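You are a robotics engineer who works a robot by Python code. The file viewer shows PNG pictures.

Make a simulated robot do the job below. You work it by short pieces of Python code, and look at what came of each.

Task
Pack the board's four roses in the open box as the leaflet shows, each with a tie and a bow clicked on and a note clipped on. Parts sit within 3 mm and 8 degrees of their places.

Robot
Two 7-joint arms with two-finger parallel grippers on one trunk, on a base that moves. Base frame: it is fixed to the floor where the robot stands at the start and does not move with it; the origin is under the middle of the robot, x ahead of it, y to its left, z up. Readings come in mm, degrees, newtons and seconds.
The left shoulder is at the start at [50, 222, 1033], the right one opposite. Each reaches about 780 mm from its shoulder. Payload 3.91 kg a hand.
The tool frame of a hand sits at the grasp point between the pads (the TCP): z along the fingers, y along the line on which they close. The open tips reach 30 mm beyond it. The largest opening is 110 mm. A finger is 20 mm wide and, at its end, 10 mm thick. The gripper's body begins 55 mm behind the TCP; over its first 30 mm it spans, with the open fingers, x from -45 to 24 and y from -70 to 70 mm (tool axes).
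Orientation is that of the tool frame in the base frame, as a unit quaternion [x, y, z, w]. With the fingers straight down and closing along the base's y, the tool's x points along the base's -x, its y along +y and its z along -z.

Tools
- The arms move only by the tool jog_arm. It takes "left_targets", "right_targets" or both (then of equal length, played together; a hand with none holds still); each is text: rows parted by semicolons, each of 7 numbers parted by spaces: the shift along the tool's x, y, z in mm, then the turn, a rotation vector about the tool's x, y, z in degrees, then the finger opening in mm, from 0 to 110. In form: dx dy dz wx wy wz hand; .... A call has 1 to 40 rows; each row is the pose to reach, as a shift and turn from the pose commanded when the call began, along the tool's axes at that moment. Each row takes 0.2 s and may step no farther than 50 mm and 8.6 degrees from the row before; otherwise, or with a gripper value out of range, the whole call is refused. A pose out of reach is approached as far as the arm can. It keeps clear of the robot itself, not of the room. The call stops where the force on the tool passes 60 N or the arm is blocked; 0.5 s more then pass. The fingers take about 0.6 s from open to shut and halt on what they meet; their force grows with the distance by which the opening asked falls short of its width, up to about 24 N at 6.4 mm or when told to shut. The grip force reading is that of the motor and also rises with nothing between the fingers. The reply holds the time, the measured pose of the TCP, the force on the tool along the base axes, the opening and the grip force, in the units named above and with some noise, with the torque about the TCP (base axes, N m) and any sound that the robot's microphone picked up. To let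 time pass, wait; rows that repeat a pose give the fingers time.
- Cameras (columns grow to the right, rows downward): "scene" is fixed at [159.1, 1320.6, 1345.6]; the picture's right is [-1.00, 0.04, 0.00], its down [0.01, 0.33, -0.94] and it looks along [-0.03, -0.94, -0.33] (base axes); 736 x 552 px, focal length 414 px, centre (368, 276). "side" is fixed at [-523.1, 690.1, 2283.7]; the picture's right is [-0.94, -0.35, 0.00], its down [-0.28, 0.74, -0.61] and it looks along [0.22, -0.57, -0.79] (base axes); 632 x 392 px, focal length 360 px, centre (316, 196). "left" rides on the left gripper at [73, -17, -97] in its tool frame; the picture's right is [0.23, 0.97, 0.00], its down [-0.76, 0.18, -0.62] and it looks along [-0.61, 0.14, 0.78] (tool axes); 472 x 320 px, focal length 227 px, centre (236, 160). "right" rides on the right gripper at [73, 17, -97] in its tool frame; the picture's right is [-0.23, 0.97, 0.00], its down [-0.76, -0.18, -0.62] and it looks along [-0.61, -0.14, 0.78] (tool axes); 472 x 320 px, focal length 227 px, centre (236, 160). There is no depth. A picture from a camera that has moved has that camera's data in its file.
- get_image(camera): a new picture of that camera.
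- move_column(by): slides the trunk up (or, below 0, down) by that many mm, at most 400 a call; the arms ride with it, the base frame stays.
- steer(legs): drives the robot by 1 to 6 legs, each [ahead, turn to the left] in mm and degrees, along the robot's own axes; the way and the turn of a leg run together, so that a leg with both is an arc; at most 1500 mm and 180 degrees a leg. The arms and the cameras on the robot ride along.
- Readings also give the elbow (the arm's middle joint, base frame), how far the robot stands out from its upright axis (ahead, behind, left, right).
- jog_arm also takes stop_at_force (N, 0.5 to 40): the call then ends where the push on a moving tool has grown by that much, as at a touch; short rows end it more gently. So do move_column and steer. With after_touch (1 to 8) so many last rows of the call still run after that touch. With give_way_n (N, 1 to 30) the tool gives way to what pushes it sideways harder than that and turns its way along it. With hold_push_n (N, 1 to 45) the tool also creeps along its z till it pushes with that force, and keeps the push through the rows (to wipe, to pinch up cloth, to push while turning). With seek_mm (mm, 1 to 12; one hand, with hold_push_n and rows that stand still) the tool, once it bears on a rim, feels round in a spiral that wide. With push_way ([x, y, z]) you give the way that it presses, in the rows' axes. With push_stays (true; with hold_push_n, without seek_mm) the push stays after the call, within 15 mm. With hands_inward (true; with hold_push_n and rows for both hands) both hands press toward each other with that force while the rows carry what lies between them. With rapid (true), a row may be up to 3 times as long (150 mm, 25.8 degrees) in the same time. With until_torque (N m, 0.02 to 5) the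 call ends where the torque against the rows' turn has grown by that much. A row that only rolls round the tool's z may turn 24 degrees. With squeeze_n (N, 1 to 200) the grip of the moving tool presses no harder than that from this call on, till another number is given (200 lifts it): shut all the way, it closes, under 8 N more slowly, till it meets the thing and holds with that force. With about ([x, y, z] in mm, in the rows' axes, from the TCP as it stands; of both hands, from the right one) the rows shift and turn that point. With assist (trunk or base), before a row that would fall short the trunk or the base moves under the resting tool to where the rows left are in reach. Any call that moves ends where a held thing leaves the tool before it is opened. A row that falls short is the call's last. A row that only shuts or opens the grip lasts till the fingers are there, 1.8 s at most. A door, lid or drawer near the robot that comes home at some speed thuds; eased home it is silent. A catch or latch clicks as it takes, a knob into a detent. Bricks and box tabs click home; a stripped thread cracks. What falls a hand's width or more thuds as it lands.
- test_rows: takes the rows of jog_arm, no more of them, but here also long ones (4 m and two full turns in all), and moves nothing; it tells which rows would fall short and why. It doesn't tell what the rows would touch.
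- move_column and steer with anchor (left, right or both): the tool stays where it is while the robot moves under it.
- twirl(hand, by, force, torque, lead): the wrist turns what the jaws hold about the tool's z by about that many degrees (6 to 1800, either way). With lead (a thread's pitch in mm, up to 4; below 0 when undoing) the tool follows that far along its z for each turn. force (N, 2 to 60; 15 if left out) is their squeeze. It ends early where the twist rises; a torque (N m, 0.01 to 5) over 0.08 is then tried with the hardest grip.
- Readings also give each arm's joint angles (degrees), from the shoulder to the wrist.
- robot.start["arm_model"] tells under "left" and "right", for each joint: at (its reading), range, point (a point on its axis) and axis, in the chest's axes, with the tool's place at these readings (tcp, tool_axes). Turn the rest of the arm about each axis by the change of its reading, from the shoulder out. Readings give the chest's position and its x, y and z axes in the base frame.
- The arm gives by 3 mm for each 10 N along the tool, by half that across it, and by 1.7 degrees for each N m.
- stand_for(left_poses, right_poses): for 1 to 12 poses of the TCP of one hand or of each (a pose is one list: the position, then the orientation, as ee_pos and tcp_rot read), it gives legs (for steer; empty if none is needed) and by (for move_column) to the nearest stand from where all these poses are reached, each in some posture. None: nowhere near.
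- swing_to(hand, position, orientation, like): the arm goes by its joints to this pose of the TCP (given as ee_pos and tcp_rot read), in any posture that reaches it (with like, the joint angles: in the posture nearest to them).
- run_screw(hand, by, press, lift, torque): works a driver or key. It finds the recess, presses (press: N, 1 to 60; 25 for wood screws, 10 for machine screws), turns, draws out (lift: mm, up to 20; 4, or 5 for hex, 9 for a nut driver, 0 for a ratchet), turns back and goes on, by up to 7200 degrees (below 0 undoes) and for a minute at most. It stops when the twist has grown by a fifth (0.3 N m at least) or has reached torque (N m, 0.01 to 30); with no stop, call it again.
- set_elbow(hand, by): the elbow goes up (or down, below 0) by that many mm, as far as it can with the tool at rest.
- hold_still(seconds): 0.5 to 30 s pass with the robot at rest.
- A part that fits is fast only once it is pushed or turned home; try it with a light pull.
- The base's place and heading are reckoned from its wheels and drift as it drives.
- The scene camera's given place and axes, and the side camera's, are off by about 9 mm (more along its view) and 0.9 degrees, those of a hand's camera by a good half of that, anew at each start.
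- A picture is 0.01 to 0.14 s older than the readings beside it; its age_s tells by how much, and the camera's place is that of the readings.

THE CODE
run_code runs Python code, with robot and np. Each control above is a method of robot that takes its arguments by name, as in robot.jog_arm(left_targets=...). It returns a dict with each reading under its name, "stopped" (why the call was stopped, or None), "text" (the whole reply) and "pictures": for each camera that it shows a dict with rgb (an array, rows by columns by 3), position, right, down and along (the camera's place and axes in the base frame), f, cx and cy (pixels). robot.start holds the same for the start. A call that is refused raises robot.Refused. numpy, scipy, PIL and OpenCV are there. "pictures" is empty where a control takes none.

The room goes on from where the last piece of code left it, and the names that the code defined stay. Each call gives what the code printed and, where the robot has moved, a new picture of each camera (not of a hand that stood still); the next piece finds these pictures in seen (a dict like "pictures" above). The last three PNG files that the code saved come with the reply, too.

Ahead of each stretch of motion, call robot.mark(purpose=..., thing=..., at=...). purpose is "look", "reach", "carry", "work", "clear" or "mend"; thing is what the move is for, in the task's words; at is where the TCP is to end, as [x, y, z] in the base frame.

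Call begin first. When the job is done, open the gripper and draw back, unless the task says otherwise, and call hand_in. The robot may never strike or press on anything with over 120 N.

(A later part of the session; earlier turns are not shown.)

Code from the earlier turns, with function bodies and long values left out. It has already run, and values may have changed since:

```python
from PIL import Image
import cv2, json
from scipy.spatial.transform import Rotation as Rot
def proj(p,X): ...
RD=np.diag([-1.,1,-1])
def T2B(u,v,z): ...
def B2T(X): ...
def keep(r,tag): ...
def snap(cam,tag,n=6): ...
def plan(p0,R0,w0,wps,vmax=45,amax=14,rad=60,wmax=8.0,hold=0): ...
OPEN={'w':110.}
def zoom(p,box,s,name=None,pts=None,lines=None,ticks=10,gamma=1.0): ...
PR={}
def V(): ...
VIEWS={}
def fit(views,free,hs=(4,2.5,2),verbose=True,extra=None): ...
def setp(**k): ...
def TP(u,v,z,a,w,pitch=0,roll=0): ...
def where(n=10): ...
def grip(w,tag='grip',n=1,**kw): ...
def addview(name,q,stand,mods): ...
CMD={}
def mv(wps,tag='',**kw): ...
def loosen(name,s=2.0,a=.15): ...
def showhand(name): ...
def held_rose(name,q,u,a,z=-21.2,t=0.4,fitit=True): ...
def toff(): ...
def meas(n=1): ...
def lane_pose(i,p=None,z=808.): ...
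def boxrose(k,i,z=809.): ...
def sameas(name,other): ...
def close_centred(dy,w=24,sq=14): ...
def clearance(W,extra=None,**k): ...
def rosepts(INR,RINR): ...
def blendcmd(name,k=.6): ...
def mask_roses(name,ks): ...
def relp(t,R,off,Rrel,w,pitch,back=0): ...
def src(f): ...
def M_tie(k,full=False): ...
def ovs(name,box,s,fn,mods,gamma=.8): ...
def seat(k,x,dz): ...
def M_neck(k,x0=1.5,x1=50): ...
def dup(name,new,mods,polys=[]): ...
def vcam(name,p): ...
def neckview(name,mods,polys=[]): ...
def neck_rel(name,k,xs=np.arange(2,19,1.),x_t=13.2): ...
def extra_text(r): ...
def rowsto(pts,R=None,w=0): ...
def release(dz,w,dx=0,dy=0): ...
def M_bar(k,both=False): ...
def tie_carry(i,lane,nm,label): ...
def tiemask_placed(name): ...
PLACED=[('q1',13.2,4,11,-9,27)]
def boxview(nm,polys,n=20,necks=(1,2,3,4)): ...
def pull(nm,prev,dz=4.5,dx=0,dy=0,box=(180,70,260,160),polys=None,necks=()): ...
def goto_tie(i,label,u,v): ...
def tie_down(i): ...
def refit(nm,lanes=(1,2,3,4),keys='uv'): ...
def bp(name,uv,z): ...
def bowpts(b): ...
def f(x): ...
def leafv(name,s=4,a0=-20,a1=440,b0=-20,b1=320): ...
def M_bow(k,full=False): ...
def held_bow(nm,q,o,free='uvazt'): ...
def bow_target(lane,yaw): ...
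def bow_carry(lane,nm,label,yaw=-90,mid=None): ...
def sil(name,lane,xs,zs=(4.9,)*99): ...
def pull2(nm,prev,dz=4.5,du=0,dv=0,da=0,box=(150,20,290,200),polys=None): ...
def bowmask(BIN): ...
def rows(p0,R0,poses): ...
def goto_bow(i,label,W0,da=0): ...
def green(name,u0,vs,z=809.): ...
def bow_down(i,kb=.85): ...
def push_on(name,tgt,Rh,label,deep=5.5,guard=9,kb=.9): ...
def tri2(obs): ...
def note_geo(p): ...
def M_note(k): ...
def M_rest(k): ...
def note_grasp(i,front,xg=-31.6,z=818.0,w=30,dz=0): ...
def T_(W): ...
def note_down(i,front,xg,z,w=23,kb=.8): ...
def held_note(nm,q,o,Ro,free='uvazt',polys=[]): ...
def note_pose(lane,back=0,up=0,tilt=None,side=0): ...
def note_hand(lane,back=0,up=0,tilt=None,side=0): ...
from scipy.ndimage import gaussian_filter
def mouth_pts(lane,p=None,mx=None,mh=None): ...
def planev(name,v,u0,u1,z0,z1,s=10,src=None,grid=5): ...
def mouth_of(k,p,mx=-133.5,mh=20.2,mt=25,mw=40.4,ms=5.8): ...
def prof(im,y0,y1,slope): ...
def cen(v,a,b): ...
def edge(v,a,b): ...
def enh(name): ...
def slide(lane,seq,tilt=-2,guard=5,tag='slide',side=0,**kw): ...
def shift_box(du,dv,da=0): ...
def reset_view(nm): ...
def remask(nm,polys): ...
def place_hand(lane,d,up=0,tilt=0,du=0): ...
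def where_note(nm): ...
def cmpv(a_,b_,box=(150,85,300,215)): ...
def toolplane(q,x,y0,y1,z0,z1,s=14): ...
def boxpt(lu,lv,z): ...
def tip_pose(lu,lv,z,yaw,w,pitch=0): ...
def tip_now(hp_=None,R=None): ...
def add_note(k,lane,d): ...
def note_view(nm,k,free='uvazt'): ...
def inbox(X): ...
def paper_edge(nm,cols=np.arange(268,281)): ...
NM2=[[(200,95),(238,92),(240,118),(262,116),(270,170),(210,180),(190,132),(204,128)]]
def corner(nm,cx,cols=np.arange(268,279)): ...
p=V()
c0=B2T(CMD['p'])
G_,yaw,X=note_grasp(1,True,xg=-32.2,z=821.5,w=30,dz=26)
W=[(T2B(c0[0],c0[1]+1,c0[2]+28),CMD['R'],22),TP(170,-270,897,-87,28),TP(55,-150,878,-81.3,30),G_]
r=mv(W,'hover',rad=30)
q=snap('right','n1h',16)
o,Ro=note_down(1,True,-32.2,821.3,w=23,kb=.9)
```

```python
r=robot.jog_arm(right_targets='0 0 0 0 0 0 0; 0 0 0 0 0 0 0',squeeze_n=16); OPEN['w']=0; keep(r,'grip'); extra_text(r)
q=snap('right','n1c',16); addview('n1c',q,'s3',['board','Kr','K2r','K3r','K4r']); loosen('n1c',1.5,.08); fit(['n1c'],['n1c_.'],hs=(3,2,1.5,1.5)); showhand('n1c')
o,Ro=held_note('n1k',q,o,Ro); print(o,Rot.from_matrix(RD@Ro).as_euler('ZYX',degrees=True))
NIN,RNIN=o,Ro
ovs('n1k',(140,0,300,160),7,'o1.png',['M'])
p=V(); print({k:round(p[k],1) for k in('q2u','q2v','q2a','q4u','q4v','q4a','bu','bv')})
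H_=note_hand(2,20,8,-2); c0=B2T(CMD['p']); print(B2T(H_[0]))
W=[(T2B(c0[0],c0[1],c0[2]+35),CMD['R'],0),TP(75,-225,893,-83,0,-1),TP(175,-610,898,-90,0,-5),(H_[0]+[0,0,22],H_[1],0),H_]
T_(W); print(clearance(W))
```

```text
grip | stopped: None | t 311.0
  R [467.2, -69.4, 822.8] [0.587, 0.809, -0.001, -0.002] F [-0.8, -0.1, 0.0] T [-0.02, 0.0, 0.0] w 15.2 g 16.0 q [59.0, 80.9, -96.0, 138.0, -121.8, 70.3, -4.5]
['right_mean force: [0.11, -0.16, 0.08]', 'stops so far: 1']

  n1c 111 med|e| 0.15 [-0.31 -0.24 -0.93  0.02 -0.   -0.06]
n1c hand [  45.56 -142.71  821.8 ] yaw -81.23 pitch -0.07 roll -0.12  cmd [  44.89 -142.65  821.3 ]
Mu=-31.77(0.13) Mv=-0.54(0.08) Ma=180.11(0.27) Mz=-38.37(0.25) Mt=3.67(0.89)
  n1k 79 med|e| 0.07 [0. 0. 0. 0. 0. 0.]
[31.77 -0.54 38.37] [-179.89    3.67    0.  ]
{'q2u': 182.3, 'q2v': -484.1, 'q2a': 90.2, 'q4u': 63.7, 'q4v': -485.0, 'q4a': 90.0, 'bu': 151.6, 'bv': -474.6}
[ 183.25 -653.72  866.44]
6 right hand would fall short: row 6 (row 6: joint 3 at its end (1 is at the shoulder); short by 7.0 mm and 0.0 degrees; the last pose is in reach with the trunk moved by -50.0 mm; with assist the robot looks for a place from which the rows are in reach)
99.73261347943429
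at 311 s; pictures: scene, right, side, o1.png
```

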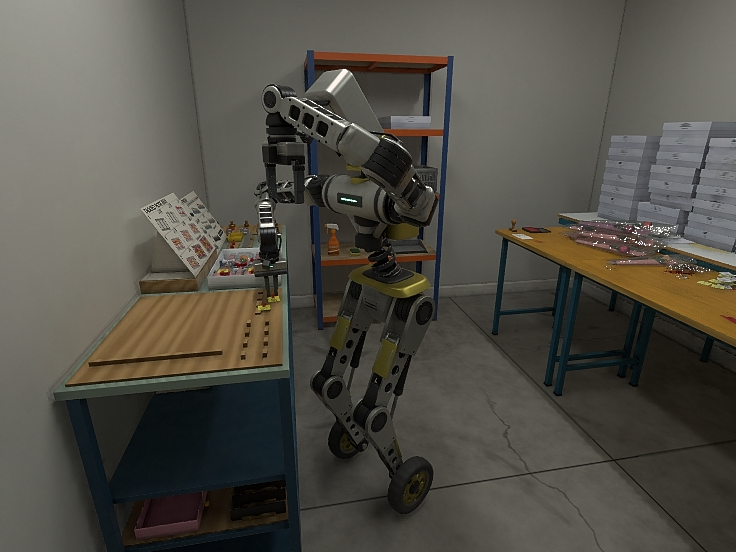

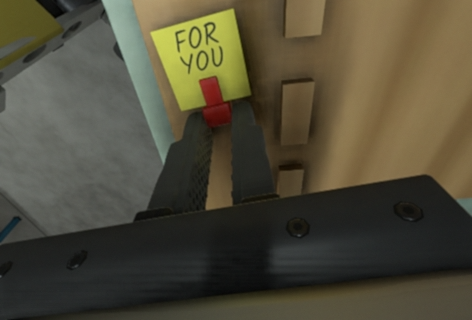

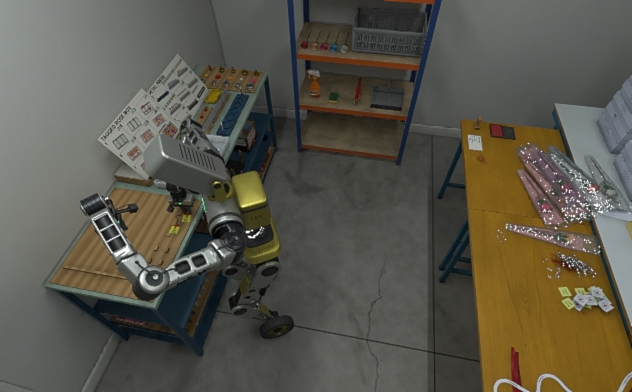

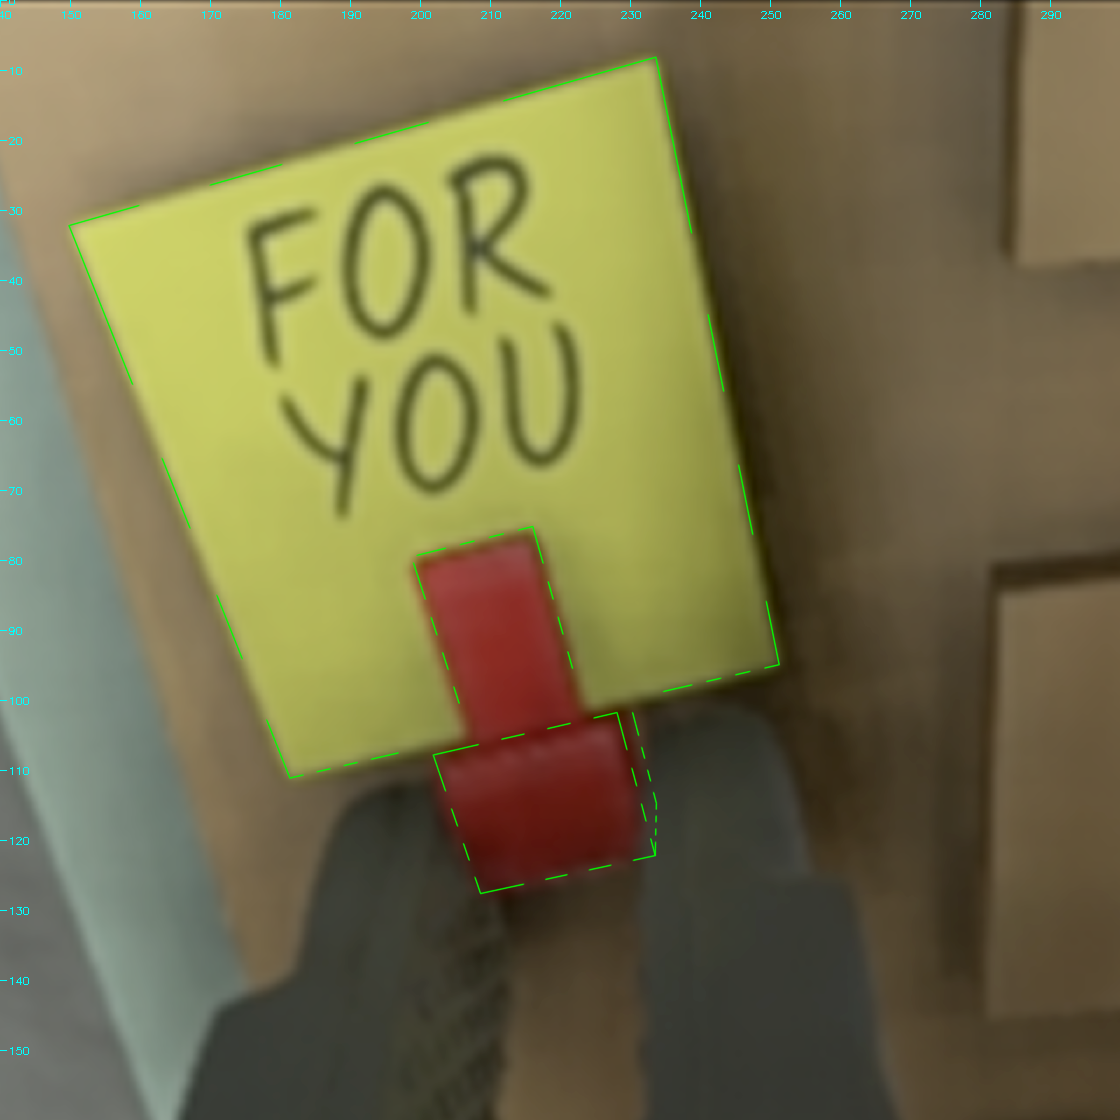

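```python
e=Rot.from_matrix(RD@RNIN).as_euler('ZYX',degrees=True); RNIN=RD@Rot.from_euler('ZYX',[e[0],4.2,0],degrees=True).as_matrix(); NIN=np.array([31.72,-.54,38.2])
def up(W,X): return [(w[0]+[0,0,X],w[1],w[2]) for w in W]
def fine(W):
    p0,R0=CMD['p'],CMD['R']; ps=plan(p0,R0,0,W,vmax=70,amax=70,rad=20,wmax=25); t=robot.test_rows(right_targets=rows(p0,R0,ps))['text']; print(len(ps),t.split('\n')[0][:330])
Wl=[note_hand(2,20,8,-2),note_hand(2,19,-1.5,-2),note_hand(2,0,-1,0)]
G2=note_grasp(2,True,xg=-32,z=824.8,w=23)[0]; G2h=(G2[0]+[0,0,40],G2[1],23)
for X in(0,25,45,65):
    print('X',X); fine(up(W[:3]+Wl[:2],X)); fine(up(W[:3]+Wl+[W[2],W[1],G2h,G2],X))
```

```text
X 0
10 right hand would fall short: row 10 (row 10: the arm is stretched; short by 18.0 mm and 0.0 degrees; the last pose is in reach with the trunk moved by -50.0 mm; with assist the robot looks for a place from which the rows are in reach)
19 right hand would fall short: row 9 (row 9: joint 3 at its end (1 is at the shoulder); short by 8.0 mm and 0.0 degrees; another posture of the arm reaches the last pose; with assist the robot looks for a place from which the rows are in reach)
X 25
10 right hand would fall short: row 10 (row 10: the arm is stretched; short by 9.0 mm and 0.0 degrees; the last pose is in reach with the trunk moved by -50.0 mm; with assist the robot looks for a place from which the rows are in reach)
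20 every row is in reach
X 45
10 right hand would fall short: row 2 (row 2: joint 4 at its end (1 is at the shoulder); short by 28.0 mm and 0.0 degrees; the last pose is in reach with the trunk moved by -50.0 mm; with assist the robot looks for a place from which the rows are in reach)
20 right hand would fall short: row 2 (row 2: joint 4 at its end (1 is at the shoulder); short by 28.0 mm and 0.0 degrees; another posture of the arm reaches the last pose; with assist the robot looks for a place from which the rows are in reach)
X 65
11 right hand would fall short: row 2, 3 (row 2: joint 4 at its end (1 is at the shoulder); short by 41.0 mm and 0.0 degrees; another posture of the arm reaches the last pose; with assist the robot looks for a place from which the rows are in reach)
20 right hand would fall short: row 2, 3 (row 2: joint 4 at its end (1 is at the shoulder); short by 43.0 mm and 0.0 degrees; another posture of the arm reaches the last pose; with assist the robot looks for a place from which the rows are in reach)
at 311 s; pictures: scene, side
```

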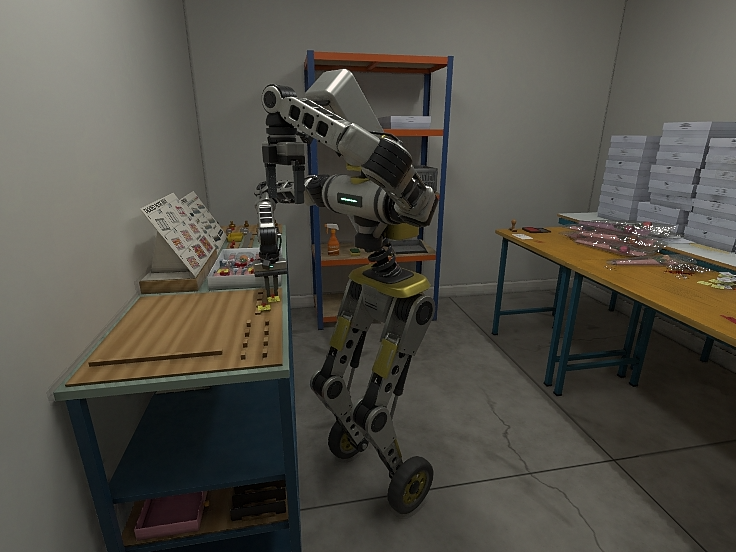

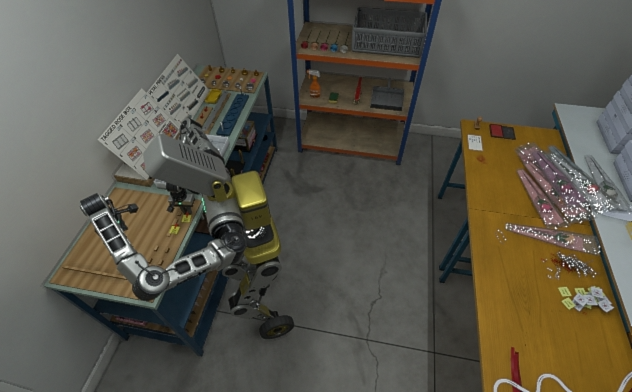

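```python
H_=note_hand(4,20,8,-2); print(B2T(H_[0]))
W=[(T2B(c0[0],c0[1],c0[2]+35),CMD['R'],0),TP(62,-235,888,-83,0,-1),TP(68,-612,895,-90,0,-5),(H_[0]+[0,0,22],H_[1],0),H_]
fine(W); fine(W+[note_hand(4,19,-1.5,-2)]); fine(W+[note_hand(4,27,-4,-2)]); fine(W+[note_hand(4,19,-1.5,-2),note_hand(4,0,-1,0)])
```

```text
[  64.06 -654.89  865.95]
10 every row is in reach
10 every row is in reach
10 every row is in reach
10 every row is in reach
at 311 s; pictures: scene, side
```

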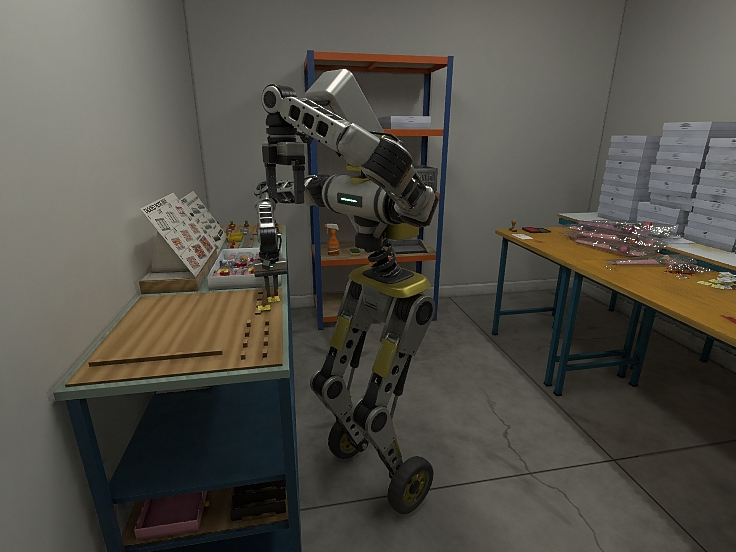

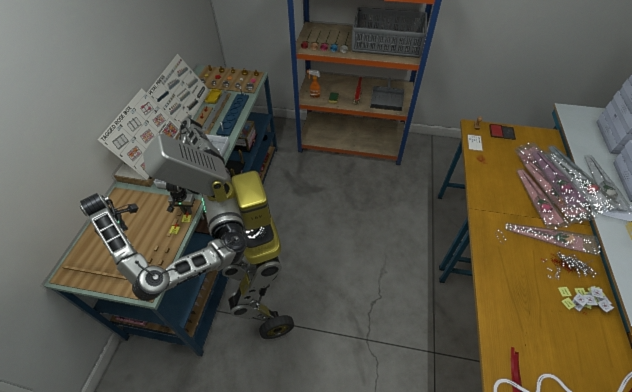

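```python
blendcmd('n1c',.6)
robot.mark(purpose='carry',thing='third note',at=[float(x) for x in H_[0]])
r=mv(W,'carry',rad=35)
NM3=[[(144,28),(237,2),(256,98),(238,104),(238,128),(204,134),(196,114),(177,117)]]
q=boxview('m4h',NM3,30); fit(['m4h'],['m4h_.'],hs=(5,4,2.5,1.8,1.5)); showhand('m4h'); where_note('m4h')
ovs('m4h',(0,0,472,240),2.9,'o1.png',['box','G'])
o,Ro=held_note('n1l',q,NIN,RNIN); print(o,Rot.from_matrix(RD@Ro).as_euler('ZYX',degrees=True))
c=vcam('m4h',V()); uv=np.vstack([proj(c,mouth_pts(4)),proj(c,mouth_pts(2))]); st,im=enh('m4h'); zoom(q,(110,0,472,160),3.8,'o2.png',pts=uv); print(uv.round(1))
```

```text
carry | stopped: None | t 314.6
  R [566.3, -571.2, 868.5] [0.647, 0.761, 0.034, -0.036] F [0.1, 0.5, 0.4] T [0.01, 0.01, 0.01] w 15.2 g 16.6 q [82.8, 121.7, -114.4, 56.7, -64.0, 70.7, -130.7]
   ["right joints allow a turn about the tool's z of: [330.0, -40.0]", 'stops so far: 1']
   at u,v,z [  64.09 -653.72  868.26] yaw -89.92 pitch -5.66 roll 0.22

  m4h 90 med|e| 0.06 [-0.88 -0.28  0.55  0.    0.    0.  ]
m4h hand [  63.17 -653.85  868.8 ] yaw -89.92 pitch -5.66 roll 0.21  cmd [  64.06 -654.89  865.95]
  block front in box: u -88.93 v -163.88 z 839.31  yaw 90.16 tilt -1.46 roll -0.22
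Mu=-31.72(0.12) Mv=-0.73(0.08) Ma=-180.00(0.27) Mz=-38.31(0.26) Mt=3.25(0.73)
  n1l 79 med|e| 0.14 [0. 0. 0. 0. 0. 0.]
[31.72 -0.73 38.31] [-180.      3.25    0.  ]
[[166.4  73.3]
 [149.5  73.9]
 [155.1  69.9]
 [181.3  60.4]
 [249.9  42.6]
 [275.2  39. ]
 [277.9  41. ]
 [253.4  51.2]
 [390.1  14.4]
 [346.1  21.7]
 [338.4  21. ]
 [354.7  13.8]
 [439.1  -8.6]
 [488.8 -18.5]
 [509.8 -21. ]
 [503.8 -15.1]]
at 315 s; pictures: scene, right, side, o1.png, o2.png
```

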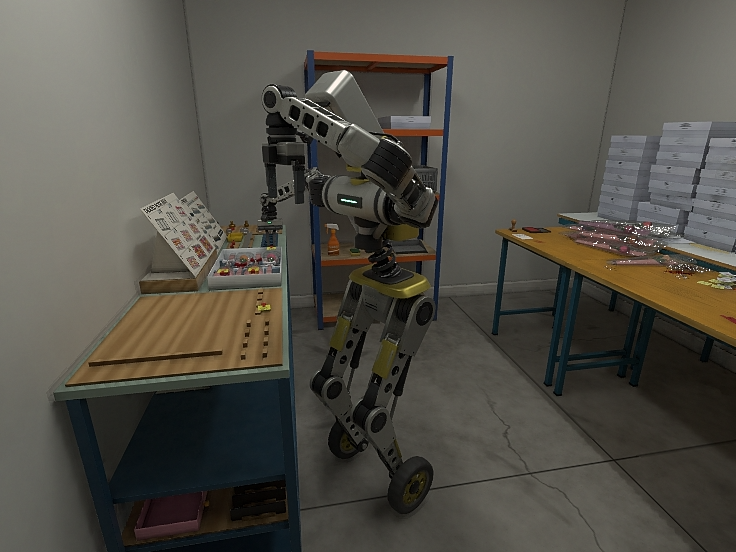

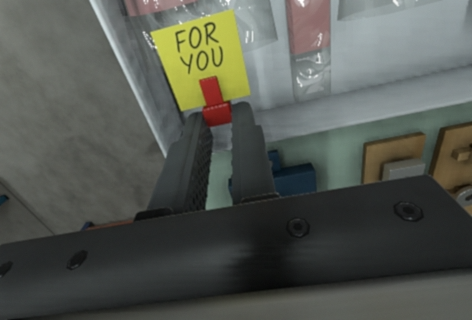

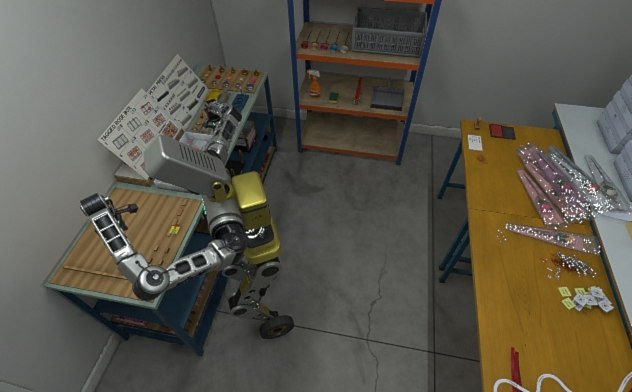

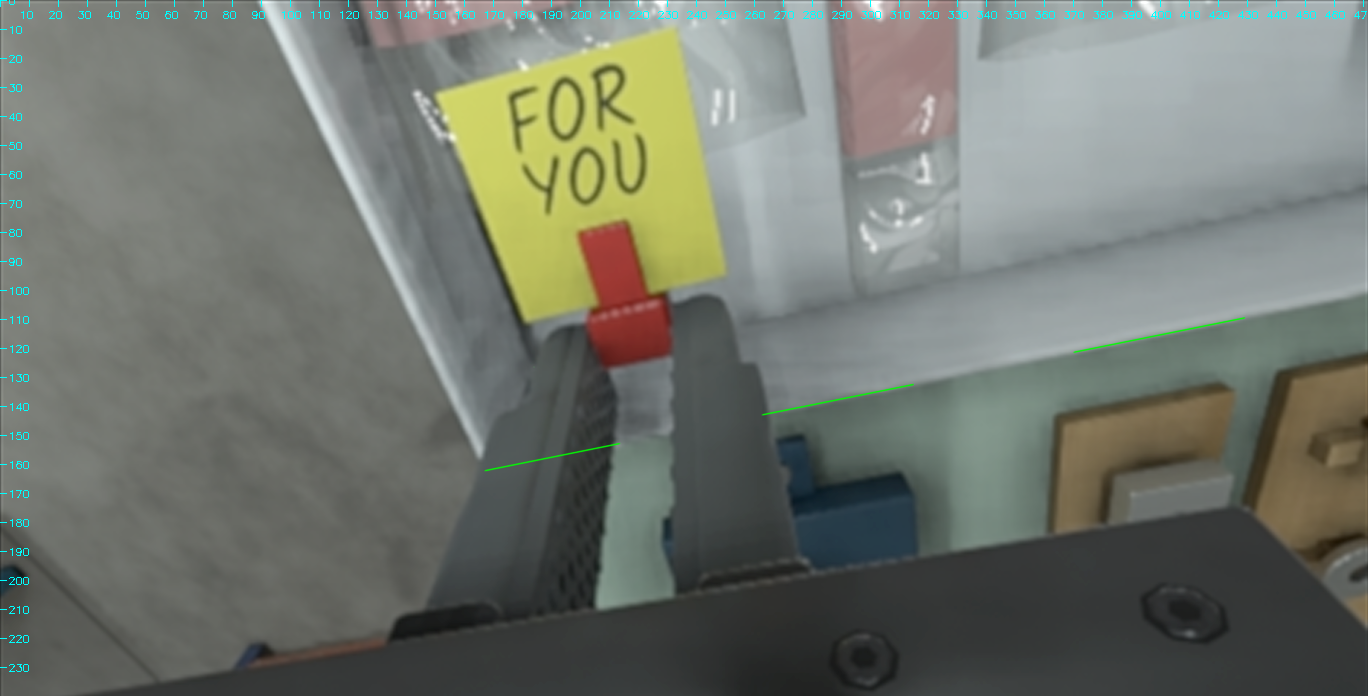

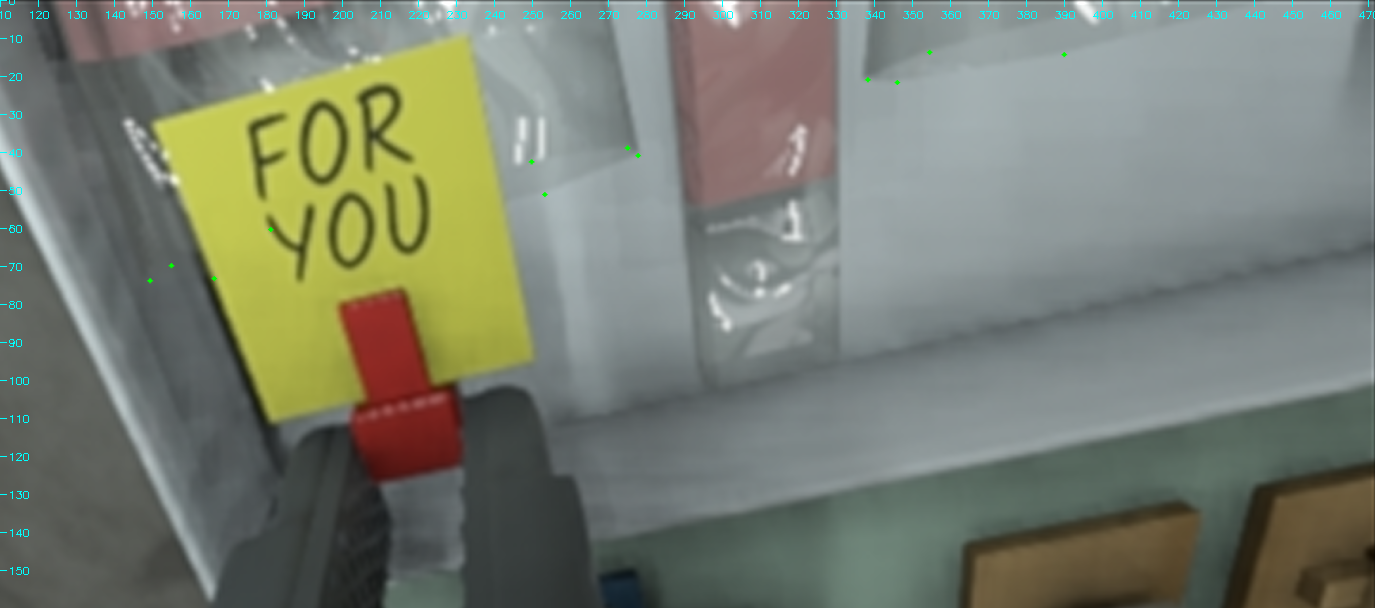

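```python
def edge_pts(nm,A,B,n=12,h=3.5,ch=None,sign=0):
    """sub-pixel edge points near the picture line A-B"""
    G=VIEWS[nm]['G']; g=(G.mean(2) if ch is None else G@ch).astype(np.float32); A,B=np.array(A,float),np.array(B,float); d=(B-A)/np.linalg.norm(B-A); nr=np.array([-d[1],d[0]]); out=[]
    for t in np.linspace(0,1,n):
        P=A+(B-A)*t; s=np.arange(-h,h+.01,.1); v=np.mean([cv2.remap(g,*[(P[k]+d[k]*e+nr[k]*s-.5)[None].astype(np.float32) for k in(0,1)],cv2.INTER_CUBIC)[0] for e in(-1,0,1)],0)
        gr=np.gradient(gaussian_filter(v,4)); gr=np.abs(gr) if sign==0 else np.clip(gr*sign,0,None); w=np.clip(gr-gr.max()*.6,0,None); out.append(P+nr*(w@s/max(w.sum(),1e-9)))
    return np.array(out)
nm='m4h'
print('rim far',inbox(bp(nm,edge_pts(nm,(280,139.5),(460,103),6),832))[:,:2].round(1).tolist())
print('foot far',inbox(bp(nm,edge_pts(nm,(345,91.5),(465,66),6),780.7))[:,:2].round(1).tolist())
print('rim side',inbox(bp(nm,edge_pts(nm,(92,3),(160,147),6),832))[:,:2].round(1).tolist())
print('mouth4 top',inbox(bp(nm,edge_pts(nm,(245,52),(252,50),3,2.5),829.3))[:,:2].round(1).tolist())
print('mouth4 side',inbox(bp(nm,edge_pts(nm,(272,12),(276.7,35),3,2.5),815))[:,:2].round(1).tolist(), inbox(bp(nm,(277.7,40.3),815)).round(1))
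print('mouth2 top',inbox(bp(nm,edge_pts(nm,(393,11.5),(425,3.5),4,2.5),829.3))[:,:2].round(1).tolist())
print('mouth2 side',inbox(bp(nm,edge_pts(nm,(338.5,3),(337.8,17),3,2.5),803.5))[:,:2].round(1).tolist(), inbox(bp(nm,(337.7,20),803.5)).round(1))
print('tail3 paper',inbox(bp(nm,edge_pts(nm,(296,53.5),(326,47.5),4,3,np.array([1,-.5,-.5])),815))[:,:2].round(1).tolist())
print('tail3 sides',inbox(bp(nm,edge_pts(nm,(286,5),(290,45),3,3,np.array([1,-.5,-.5])),802))[:,:2].round(1).tolist(),inbox(bp(nm,edge_pts(nm,(329.5,5),(330,42),3,3,np.array([1,-.5,-.5])),814.5))[:,:2].round(1).tolist())
print(vcam(nm,V())['position'])
zoom(st,(230,0,472,150),5.5,'o1.png')
```

```text
rim far [[-56.1, -200.1], [-33.1, -199.8], [-11.0, -199.7], [10.3, -199.8], [30.8, -199.9], [50.5, -199.9]]
foot far [[4.4, -197.5], [22.4, -196.4], [40.6, -197.7], [57.8, -197.3], [75.0, -197.7], [91.7, -198.2]]
rim side [[-134.9, -106.2], [-134.9, -118.5], [-134.9, -132.4], [-134.9, -148.2], [-134.8, -166.3], [-134.9, -187.3]]
mouth4 top [[-67.5, -144.3], [-65.6, -144.2], [-63.6, -144.3]]
mouth4 side [[-48.8, -129.9], [-48.3, -135.6], [-47.7, -141.5]] [[ -47.8 -144.3  815. ]]
mouth2 top [[7.5, -143.6], [12.4, -143.5], [17.3, -143.6], [21.9, -143.1]]
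mouth2 side [[-9.3, -134.8], [-9.7, -138.1], [-10.1, -141.6]] [[  -9.9 -143.2  803.5]]
tail3 paper [[-38.1, -154.1], [-32.2, -154.4], [-26.4, -154.4], [-20.7, -154.4]]
tail3 sides [[-38.9, -128.7], [-38.9, -139.1], [-39.0, -150.4]] [[-18.1, -133.9], [-18.2, -142.7], [-18.2, -152.2]]
[  84.26 -600.04  963.41]
at 315 s; pictures: o1.png
```

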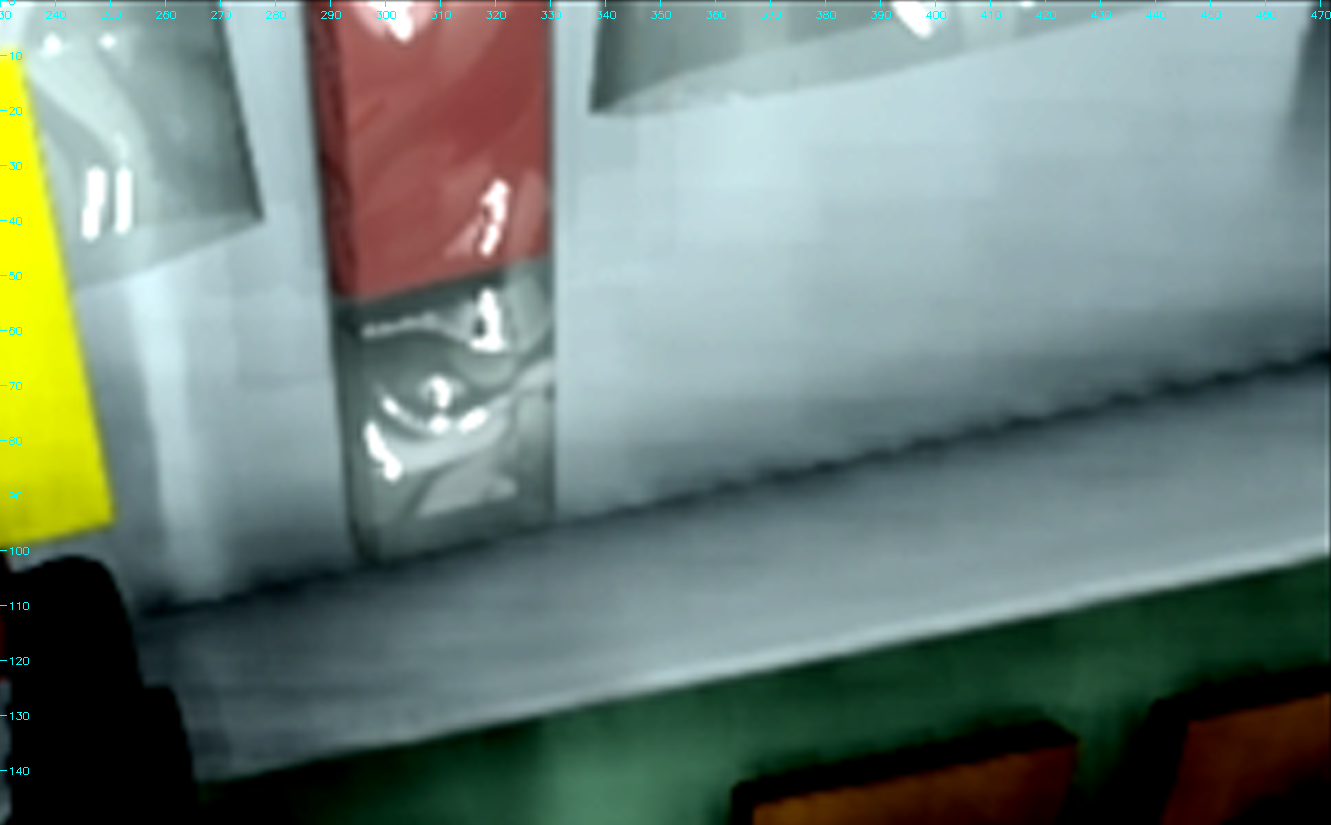

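```python
NIN=np.array([31.72,-.65,38.27]); RNIN=RD@Rot.from_euler('ZYX',[180,3.9,0],degrees=True).as_matrix()
blendcmd('m4h',.85); d1=144.9; du=-1.2
seq=[(d1+19.5,6.5),(d1+19.5,3),(d1+19,0),(d1+18,-1.4),(d1+15.5,-1.7),(d1+12.5,-1.7),(d1+9,-1.4),(d1+5.5,-1),(d1+2.6,-.8),(d1+.7,-.6)]
ps=[place_hand(4,d,u+(d-d1)*-.035,-2 if d>d1+8 else -1.2,du) for d,u in seq]
robot.mark(purpose='work',thing='third note',at=[float(x) for x in ps[-1][0]])
r=robot.jog_arm(right_targets=rows(CMD['p'],CMD['R'],ps),stop_at_force=3); keep(r,'slide'); extra_text(r); where()
CMD['p'],CMD['R']=(meas() if r['stopped'] else ps[-1][:2])
def farview(nm,lanes=(4,2)):
    q=boxview(nm,NM3,24); loosen(nm,1.5,.08); PR[nm+'_2'][2]=.5; fit([nm],[nm+'_.'],hs=(4,2.5,1.8,1.5)); showhand(nm); where_note(nm)
    c=vcam(nm,V()); uv=np.vstack([proj(c,mouth_pts(l)) for l in lanes]); st,im=enh(nm); zoom(q,(110,0,472,160),3.8,'o1.png',pts=uv); return q
p=V(); setp(q4v=p['bv']-144.3+134.3,q4u=p['bu']-88.0,q4a=90.0,q2v=p['bv']-143.4+134.3,q2u=p['bu']+30.5,q2a=90.0)
q=farview('m4s'); print(proj(vcam('m4s',V()),mouth_pts(4)).round(1))
st,im=enh('m4s'); zoom(st,(230,20,350,120),9,'o2.png',pts=proj(vcam('m4s',V()),mouth_pts(4)))
```

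```text
slide | stopped: None | t 316.9
  R [564.5, -553.3, 857.0] [0.646, 0.762, 0.028, -0.036] F [0.9, -0.4, 0.6] T [0.01, 0.01, -0.02] w 15.2 g 16.4 q [81.4, 123.0, -115.1, 63.0, -65.0, 67.2, -126.5]
['stops so far: 1']
   at u,v,z [  64.18 -636.03  857.69] yaw -89.88 pitch -5.22 roll -0.23

  m4s 90 med|e| 0.10 [-0.3  -0.95  0.1  -0.01 -0.01 -0.02]
m4s hand [  63.73 -636.92  857.79] yaw -89.90 pitch -5.21 roll -0.22  cmd [  64.44 -635.27  858.49]
  block front in box: u -88.75 v -147.19 z 828.01  yaw 90.10 tilt -1.31 roll 0.22
[[172.2 107.4]
 [154.8 104.3]
 [160.1  98.2]
 [186.1  86.8]
 [255.3  70.1]
 [281.1  69.5]
 [284.3  73.9]
 [259.8  87.2]]
at 317 s; pictures: scene, right, side, o1.png, o2.png
```

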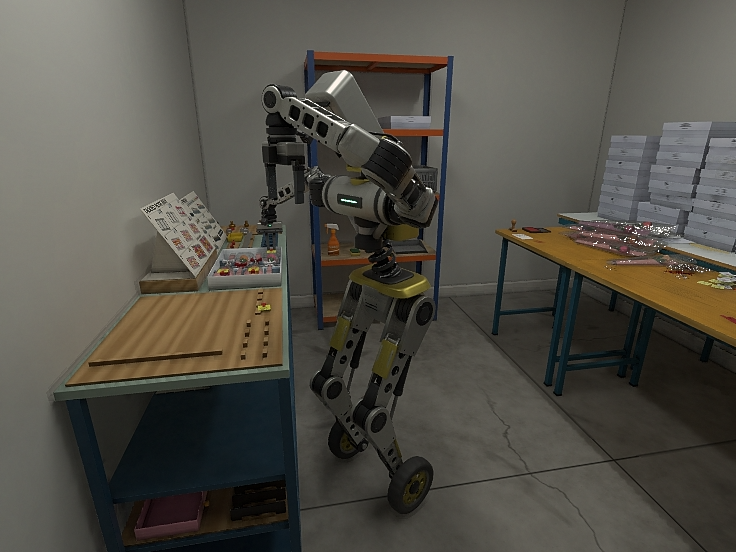

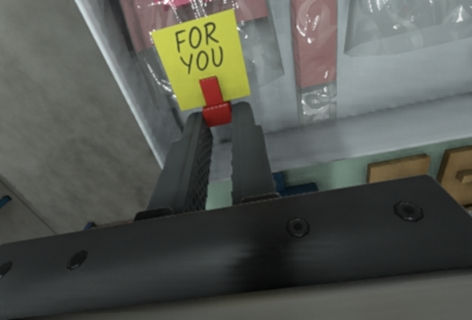

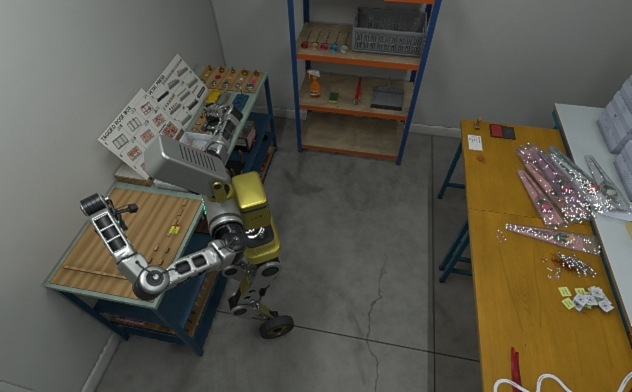

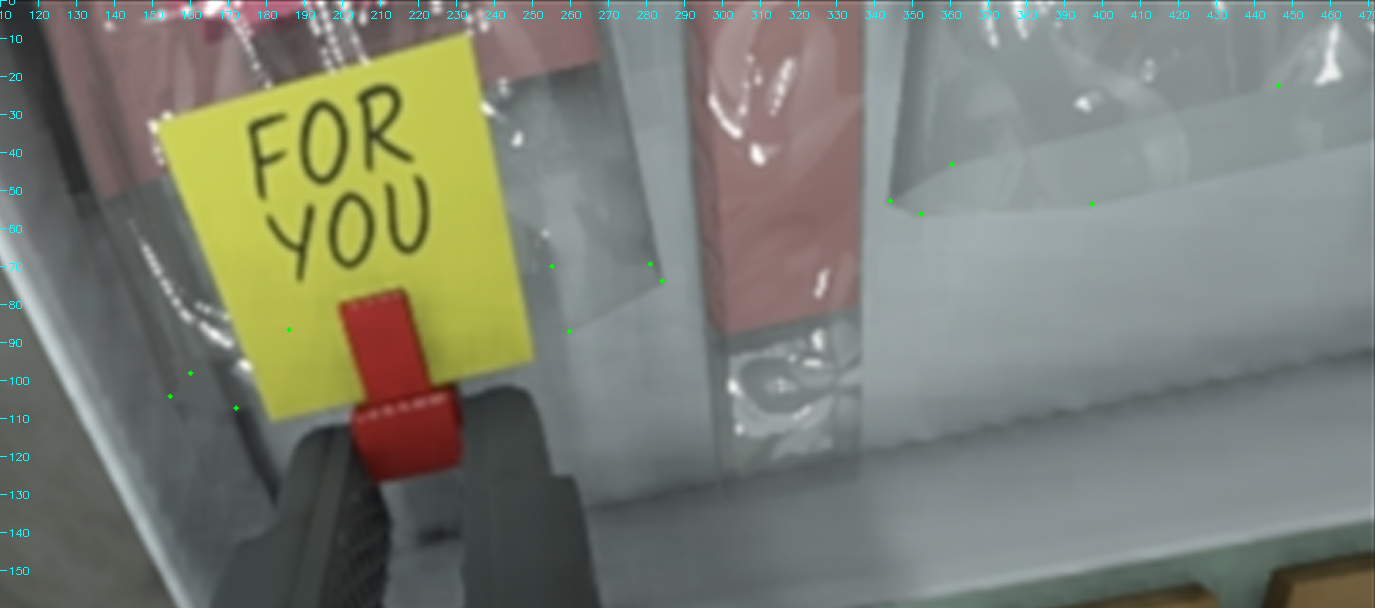

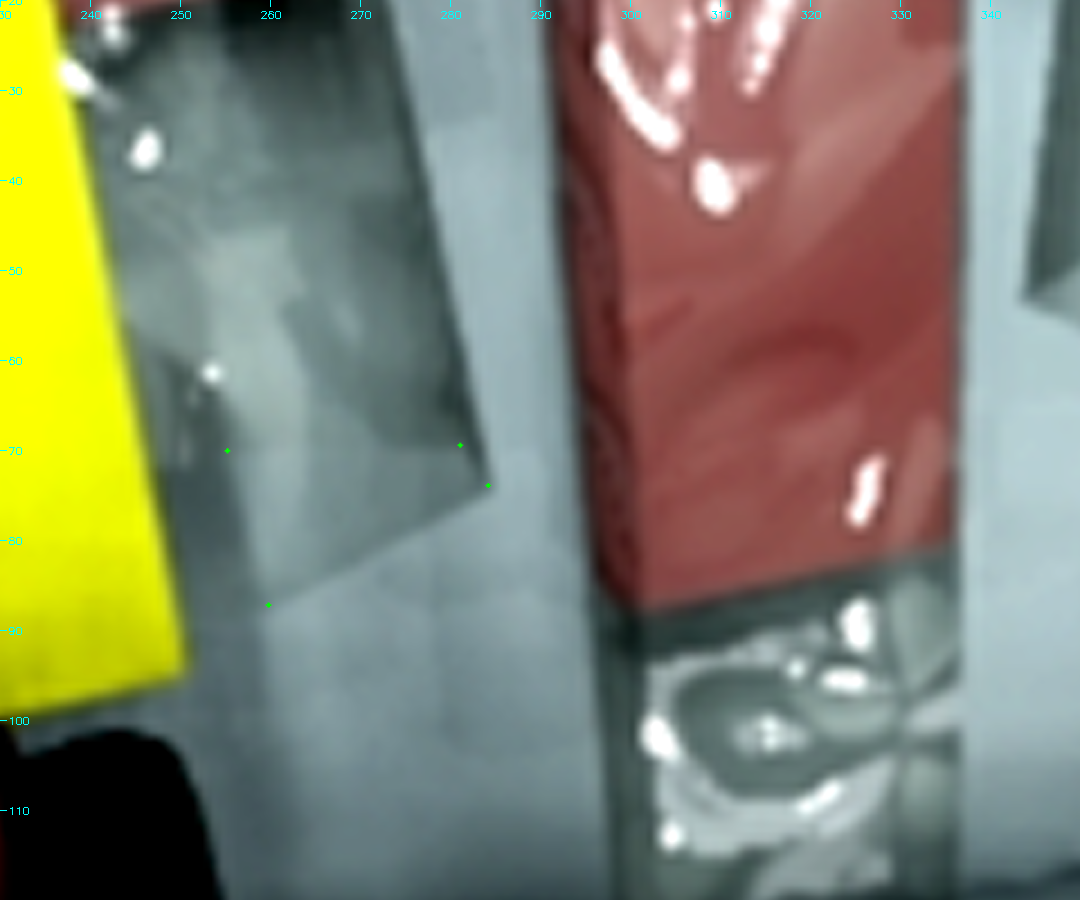

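```python
blendcmd('m4s',.85)
seq=[(145.9,-.6,-.5,-1.1),(144.7,-.3,.3,-1.1),(144.6,1.6,2.4,-1.1),(144.9,3.5,4.6,-1.0),(146.6,3.5,4.6,-.3),(146.6,1.7,3.1,-.3),(145.8,.1,1.5,-.3)]
ps=[place_hand(4,*s) for s in seq]
r=robot.jog_arm(right_targets=rows(CMD['p'],CMD['R'],ps),stop_at_force=4); keep(r,'seat'); extra_text(r); where()
CMD['p'],CMD['R']=(meas() if r['stopped'] else ps[-1][:2])
q=farview('m4b'); print(proj(vcam('m4b',V()),mouth_pts(4)).round(1))
st,im=enh('m4b'); zoom(st,(230,20,350,120),9,'o2.png',pts=proj(vcam('m4b',V()),mouth_pts(4)))
add_note('P4',4,145.8); note_view('m4b','P4')
```

```text
seat | stopped: None | t 318.8
  R [564.1, -551.4, 859.2] [0.648, 0.762, 0.012, -0.016] F [-0.2, -0.3, -0.6] T [-0.04, -0.03, -0.03] w 15.3 g 14.4 q [79.9, 124.2, -113.7, 67.1, -68.5, 64.6, -122.6]
['stops so far: 1']
   at u,v,z [  65.63 -633.89  859.32] yaw -89.99 pitch -2.30 roll -0.10

  m4b 92 med|e| 0.07 [-0.44 -1.76  0.2  -0.   -0.01 -0.02]
m4b hand [  64.92 -635.56  859.52] yaw -90.01 pitch -2.30 roll -0.09  cmd [  65.34 -634.04  859.89]
  block front in box: u -87.46 v -147.37 z 829.00  yaw 89.98 tilt 1.60 roll 0.09
[[170.3 107.2]
 [152.7 103.1]
 [157.7  96.3]
 [183.4  83.9]
 [252.6  66.9]
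 [278.4  67.1]
 [281.5  72.4]
 [257.3  86.9]]
P4u=64.22(0.08) P4v=-602.09(0.11) P4a=90.02(0.26) P4z=823.51(0.29) P4t=-0.84(0.67)
  m4bn 80 med|e| 0.14 [-0.44 -1.76  0.2  -0.   -0.01 -0.02]
  P4 block front in box: u -87.46 v -147.39 z 829.12 yaw 90.00
at 319 s; pictures: scene, side, o1.png, o2.png
```

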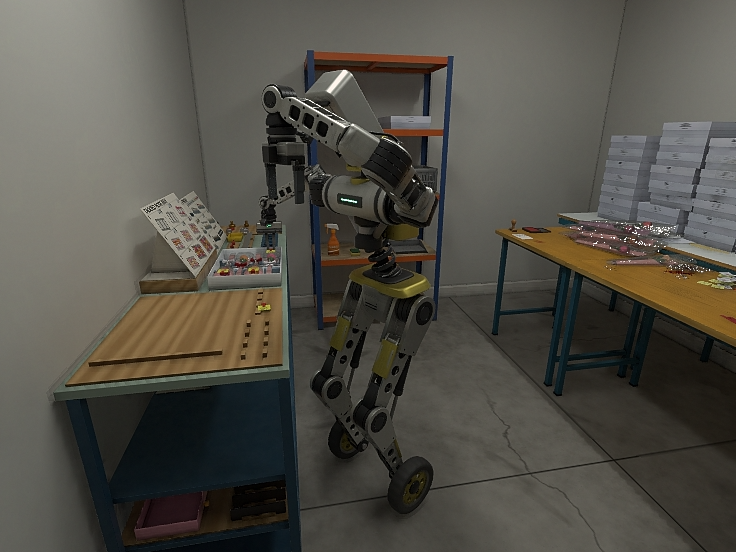

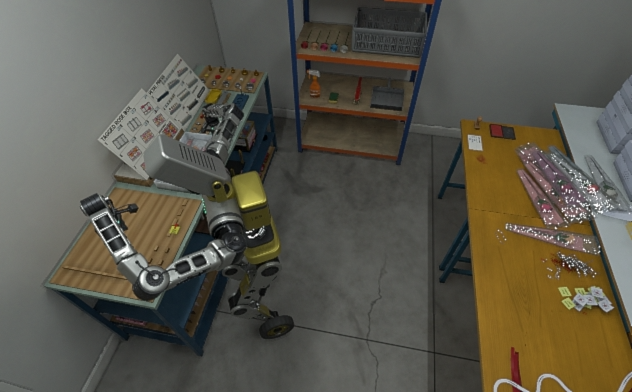

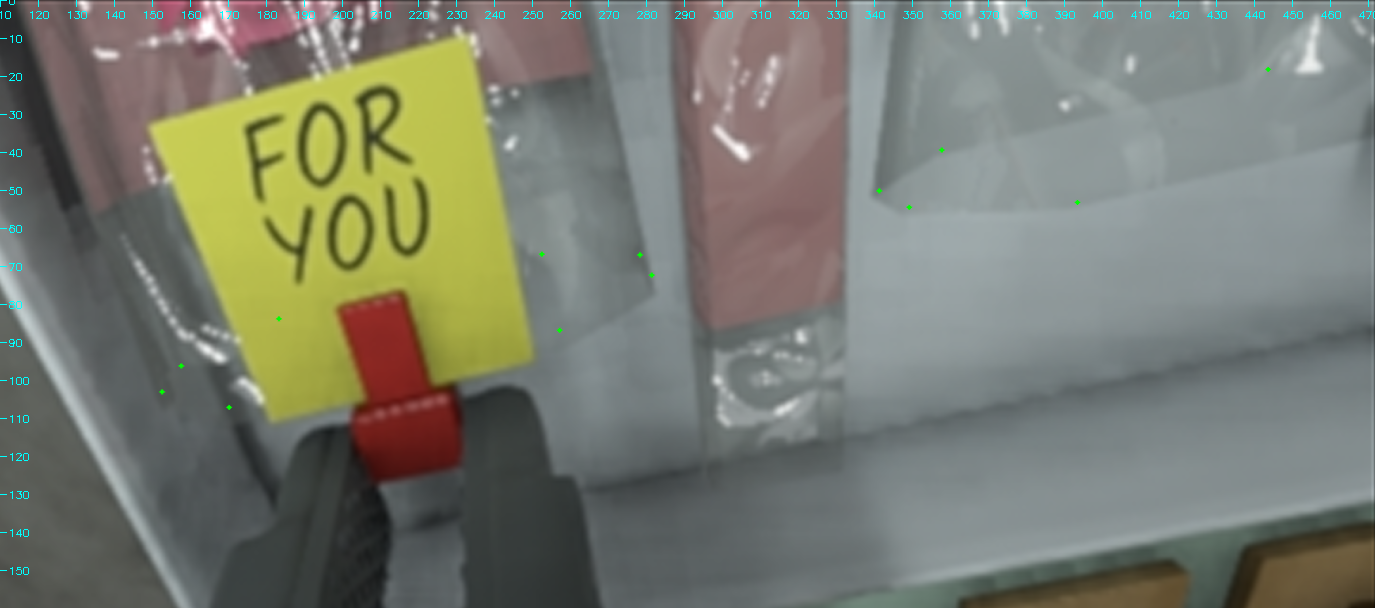

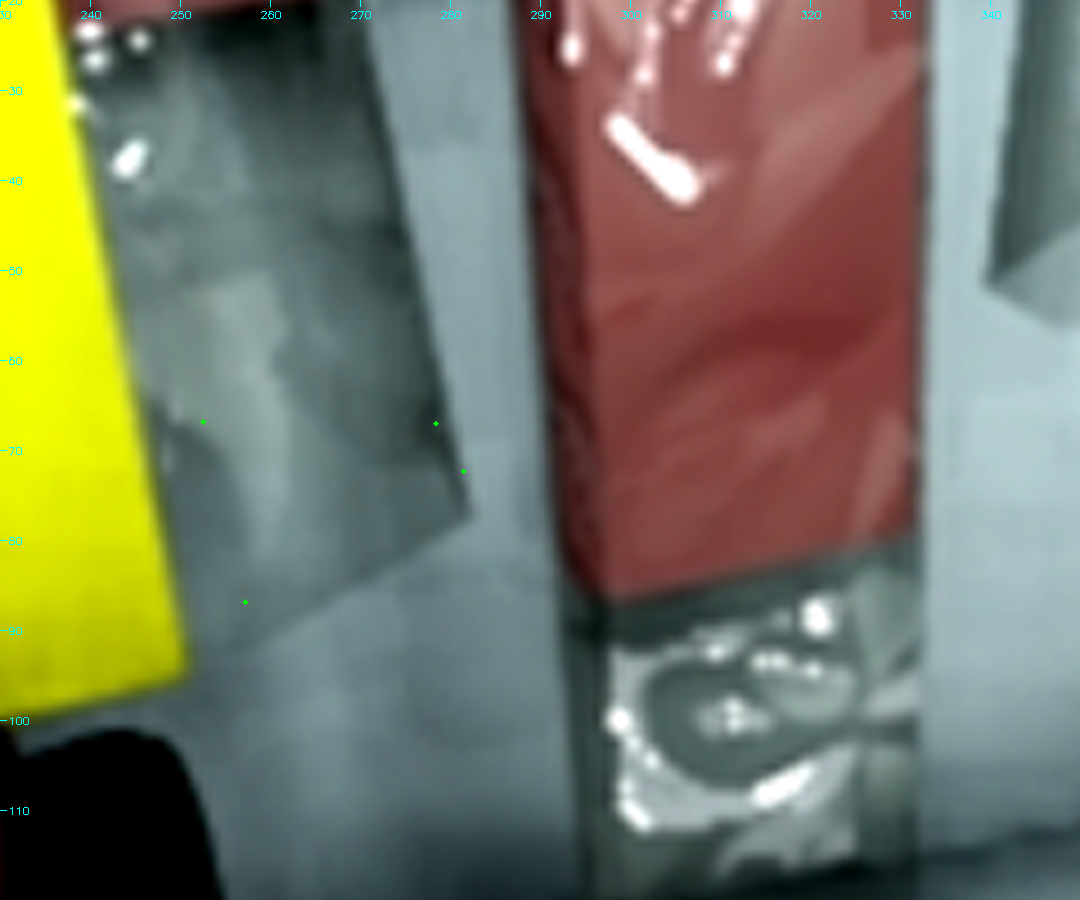

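```python
def chk(nm):
    c=vcam(nm,V()); P=lambda lu,lv,z: proj(c,boxpt(lu,lv,z)[None])[0]
    def m(A,B,z,ch=None,h=3.5,ax=1,n=5): return inbox(bp(nm,edge_pts(nm,P(*A,z),P(*B,z),n,h,ch),z))[:,ax].round(1)
    red=np.array([1,-.5,-.5]); grn=np.array([-1,2,-1.])
    print(nm,'rim(lum)',m((-50,-199.9),(35,-199.9),832),'rim(green)',m((-50,-199.9),(35,-199.9),832,grn),'foot',m((-5,-197.3),(70,-197.3),780.7))
    print('    tail3',m((-36,-154.4),(-22,-154.4),815,red,n=3),'mouth2',m((8,-143.4),(28,-143.4),829.3,n=3,h=3),'side',m((-134.9,-140),(-134.9,-185),832,ax=0,n=3))
for nm in('m4h','m4s','m4b'): chk(nm)
Image.fromarray(np.vstack([ovs(nm,(260,100,400,180),8,None,['box']) for nm in('m4s','m4b')])).save('o1.png')
```

```text
m4h rim(lum) [-199.8 -199.8 -199.7 -199.7 -199.7] rim(green) [-200.3 -200.5 -200.4 -200.3 -200.3] foot [-197.  -197.4 -197.5 -196.9 -197. ]
    tail3 [-154.3 -154.4 -154.4] mouth2 [-143.6 -143.6 -143. ] side [-134.9 -134.9 -134.9]
m4s rim(lum) [-199.7 -198.6 -199.6 -199.8 -199.9] rim(green) [-200.2 -199.9 -200.  -199.9 -200.2] foot [-196.9 -197.8 -196.9 -197.4 -197.5]
    tail3 [-154.6 -154.7 -154.6] mouth2 [-143.7 -143.7 -143.7] side [-134.8 -134.8 -136.7]
m4b rim(lum) [-199.9 -199.6 -199.8 -199.8 -199.6] rim(green) [-200.3 -200.  -200.  -199.9 -199.9] foot [-197.7 -197.6 -197.9 -197.4 -197.3]
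    tail3 [-155. -155. -155.] mouth2 [-144. -144. -144.] side [-134.8 -134.8 -136. ]
at 319 s; pictures: o1.png
```

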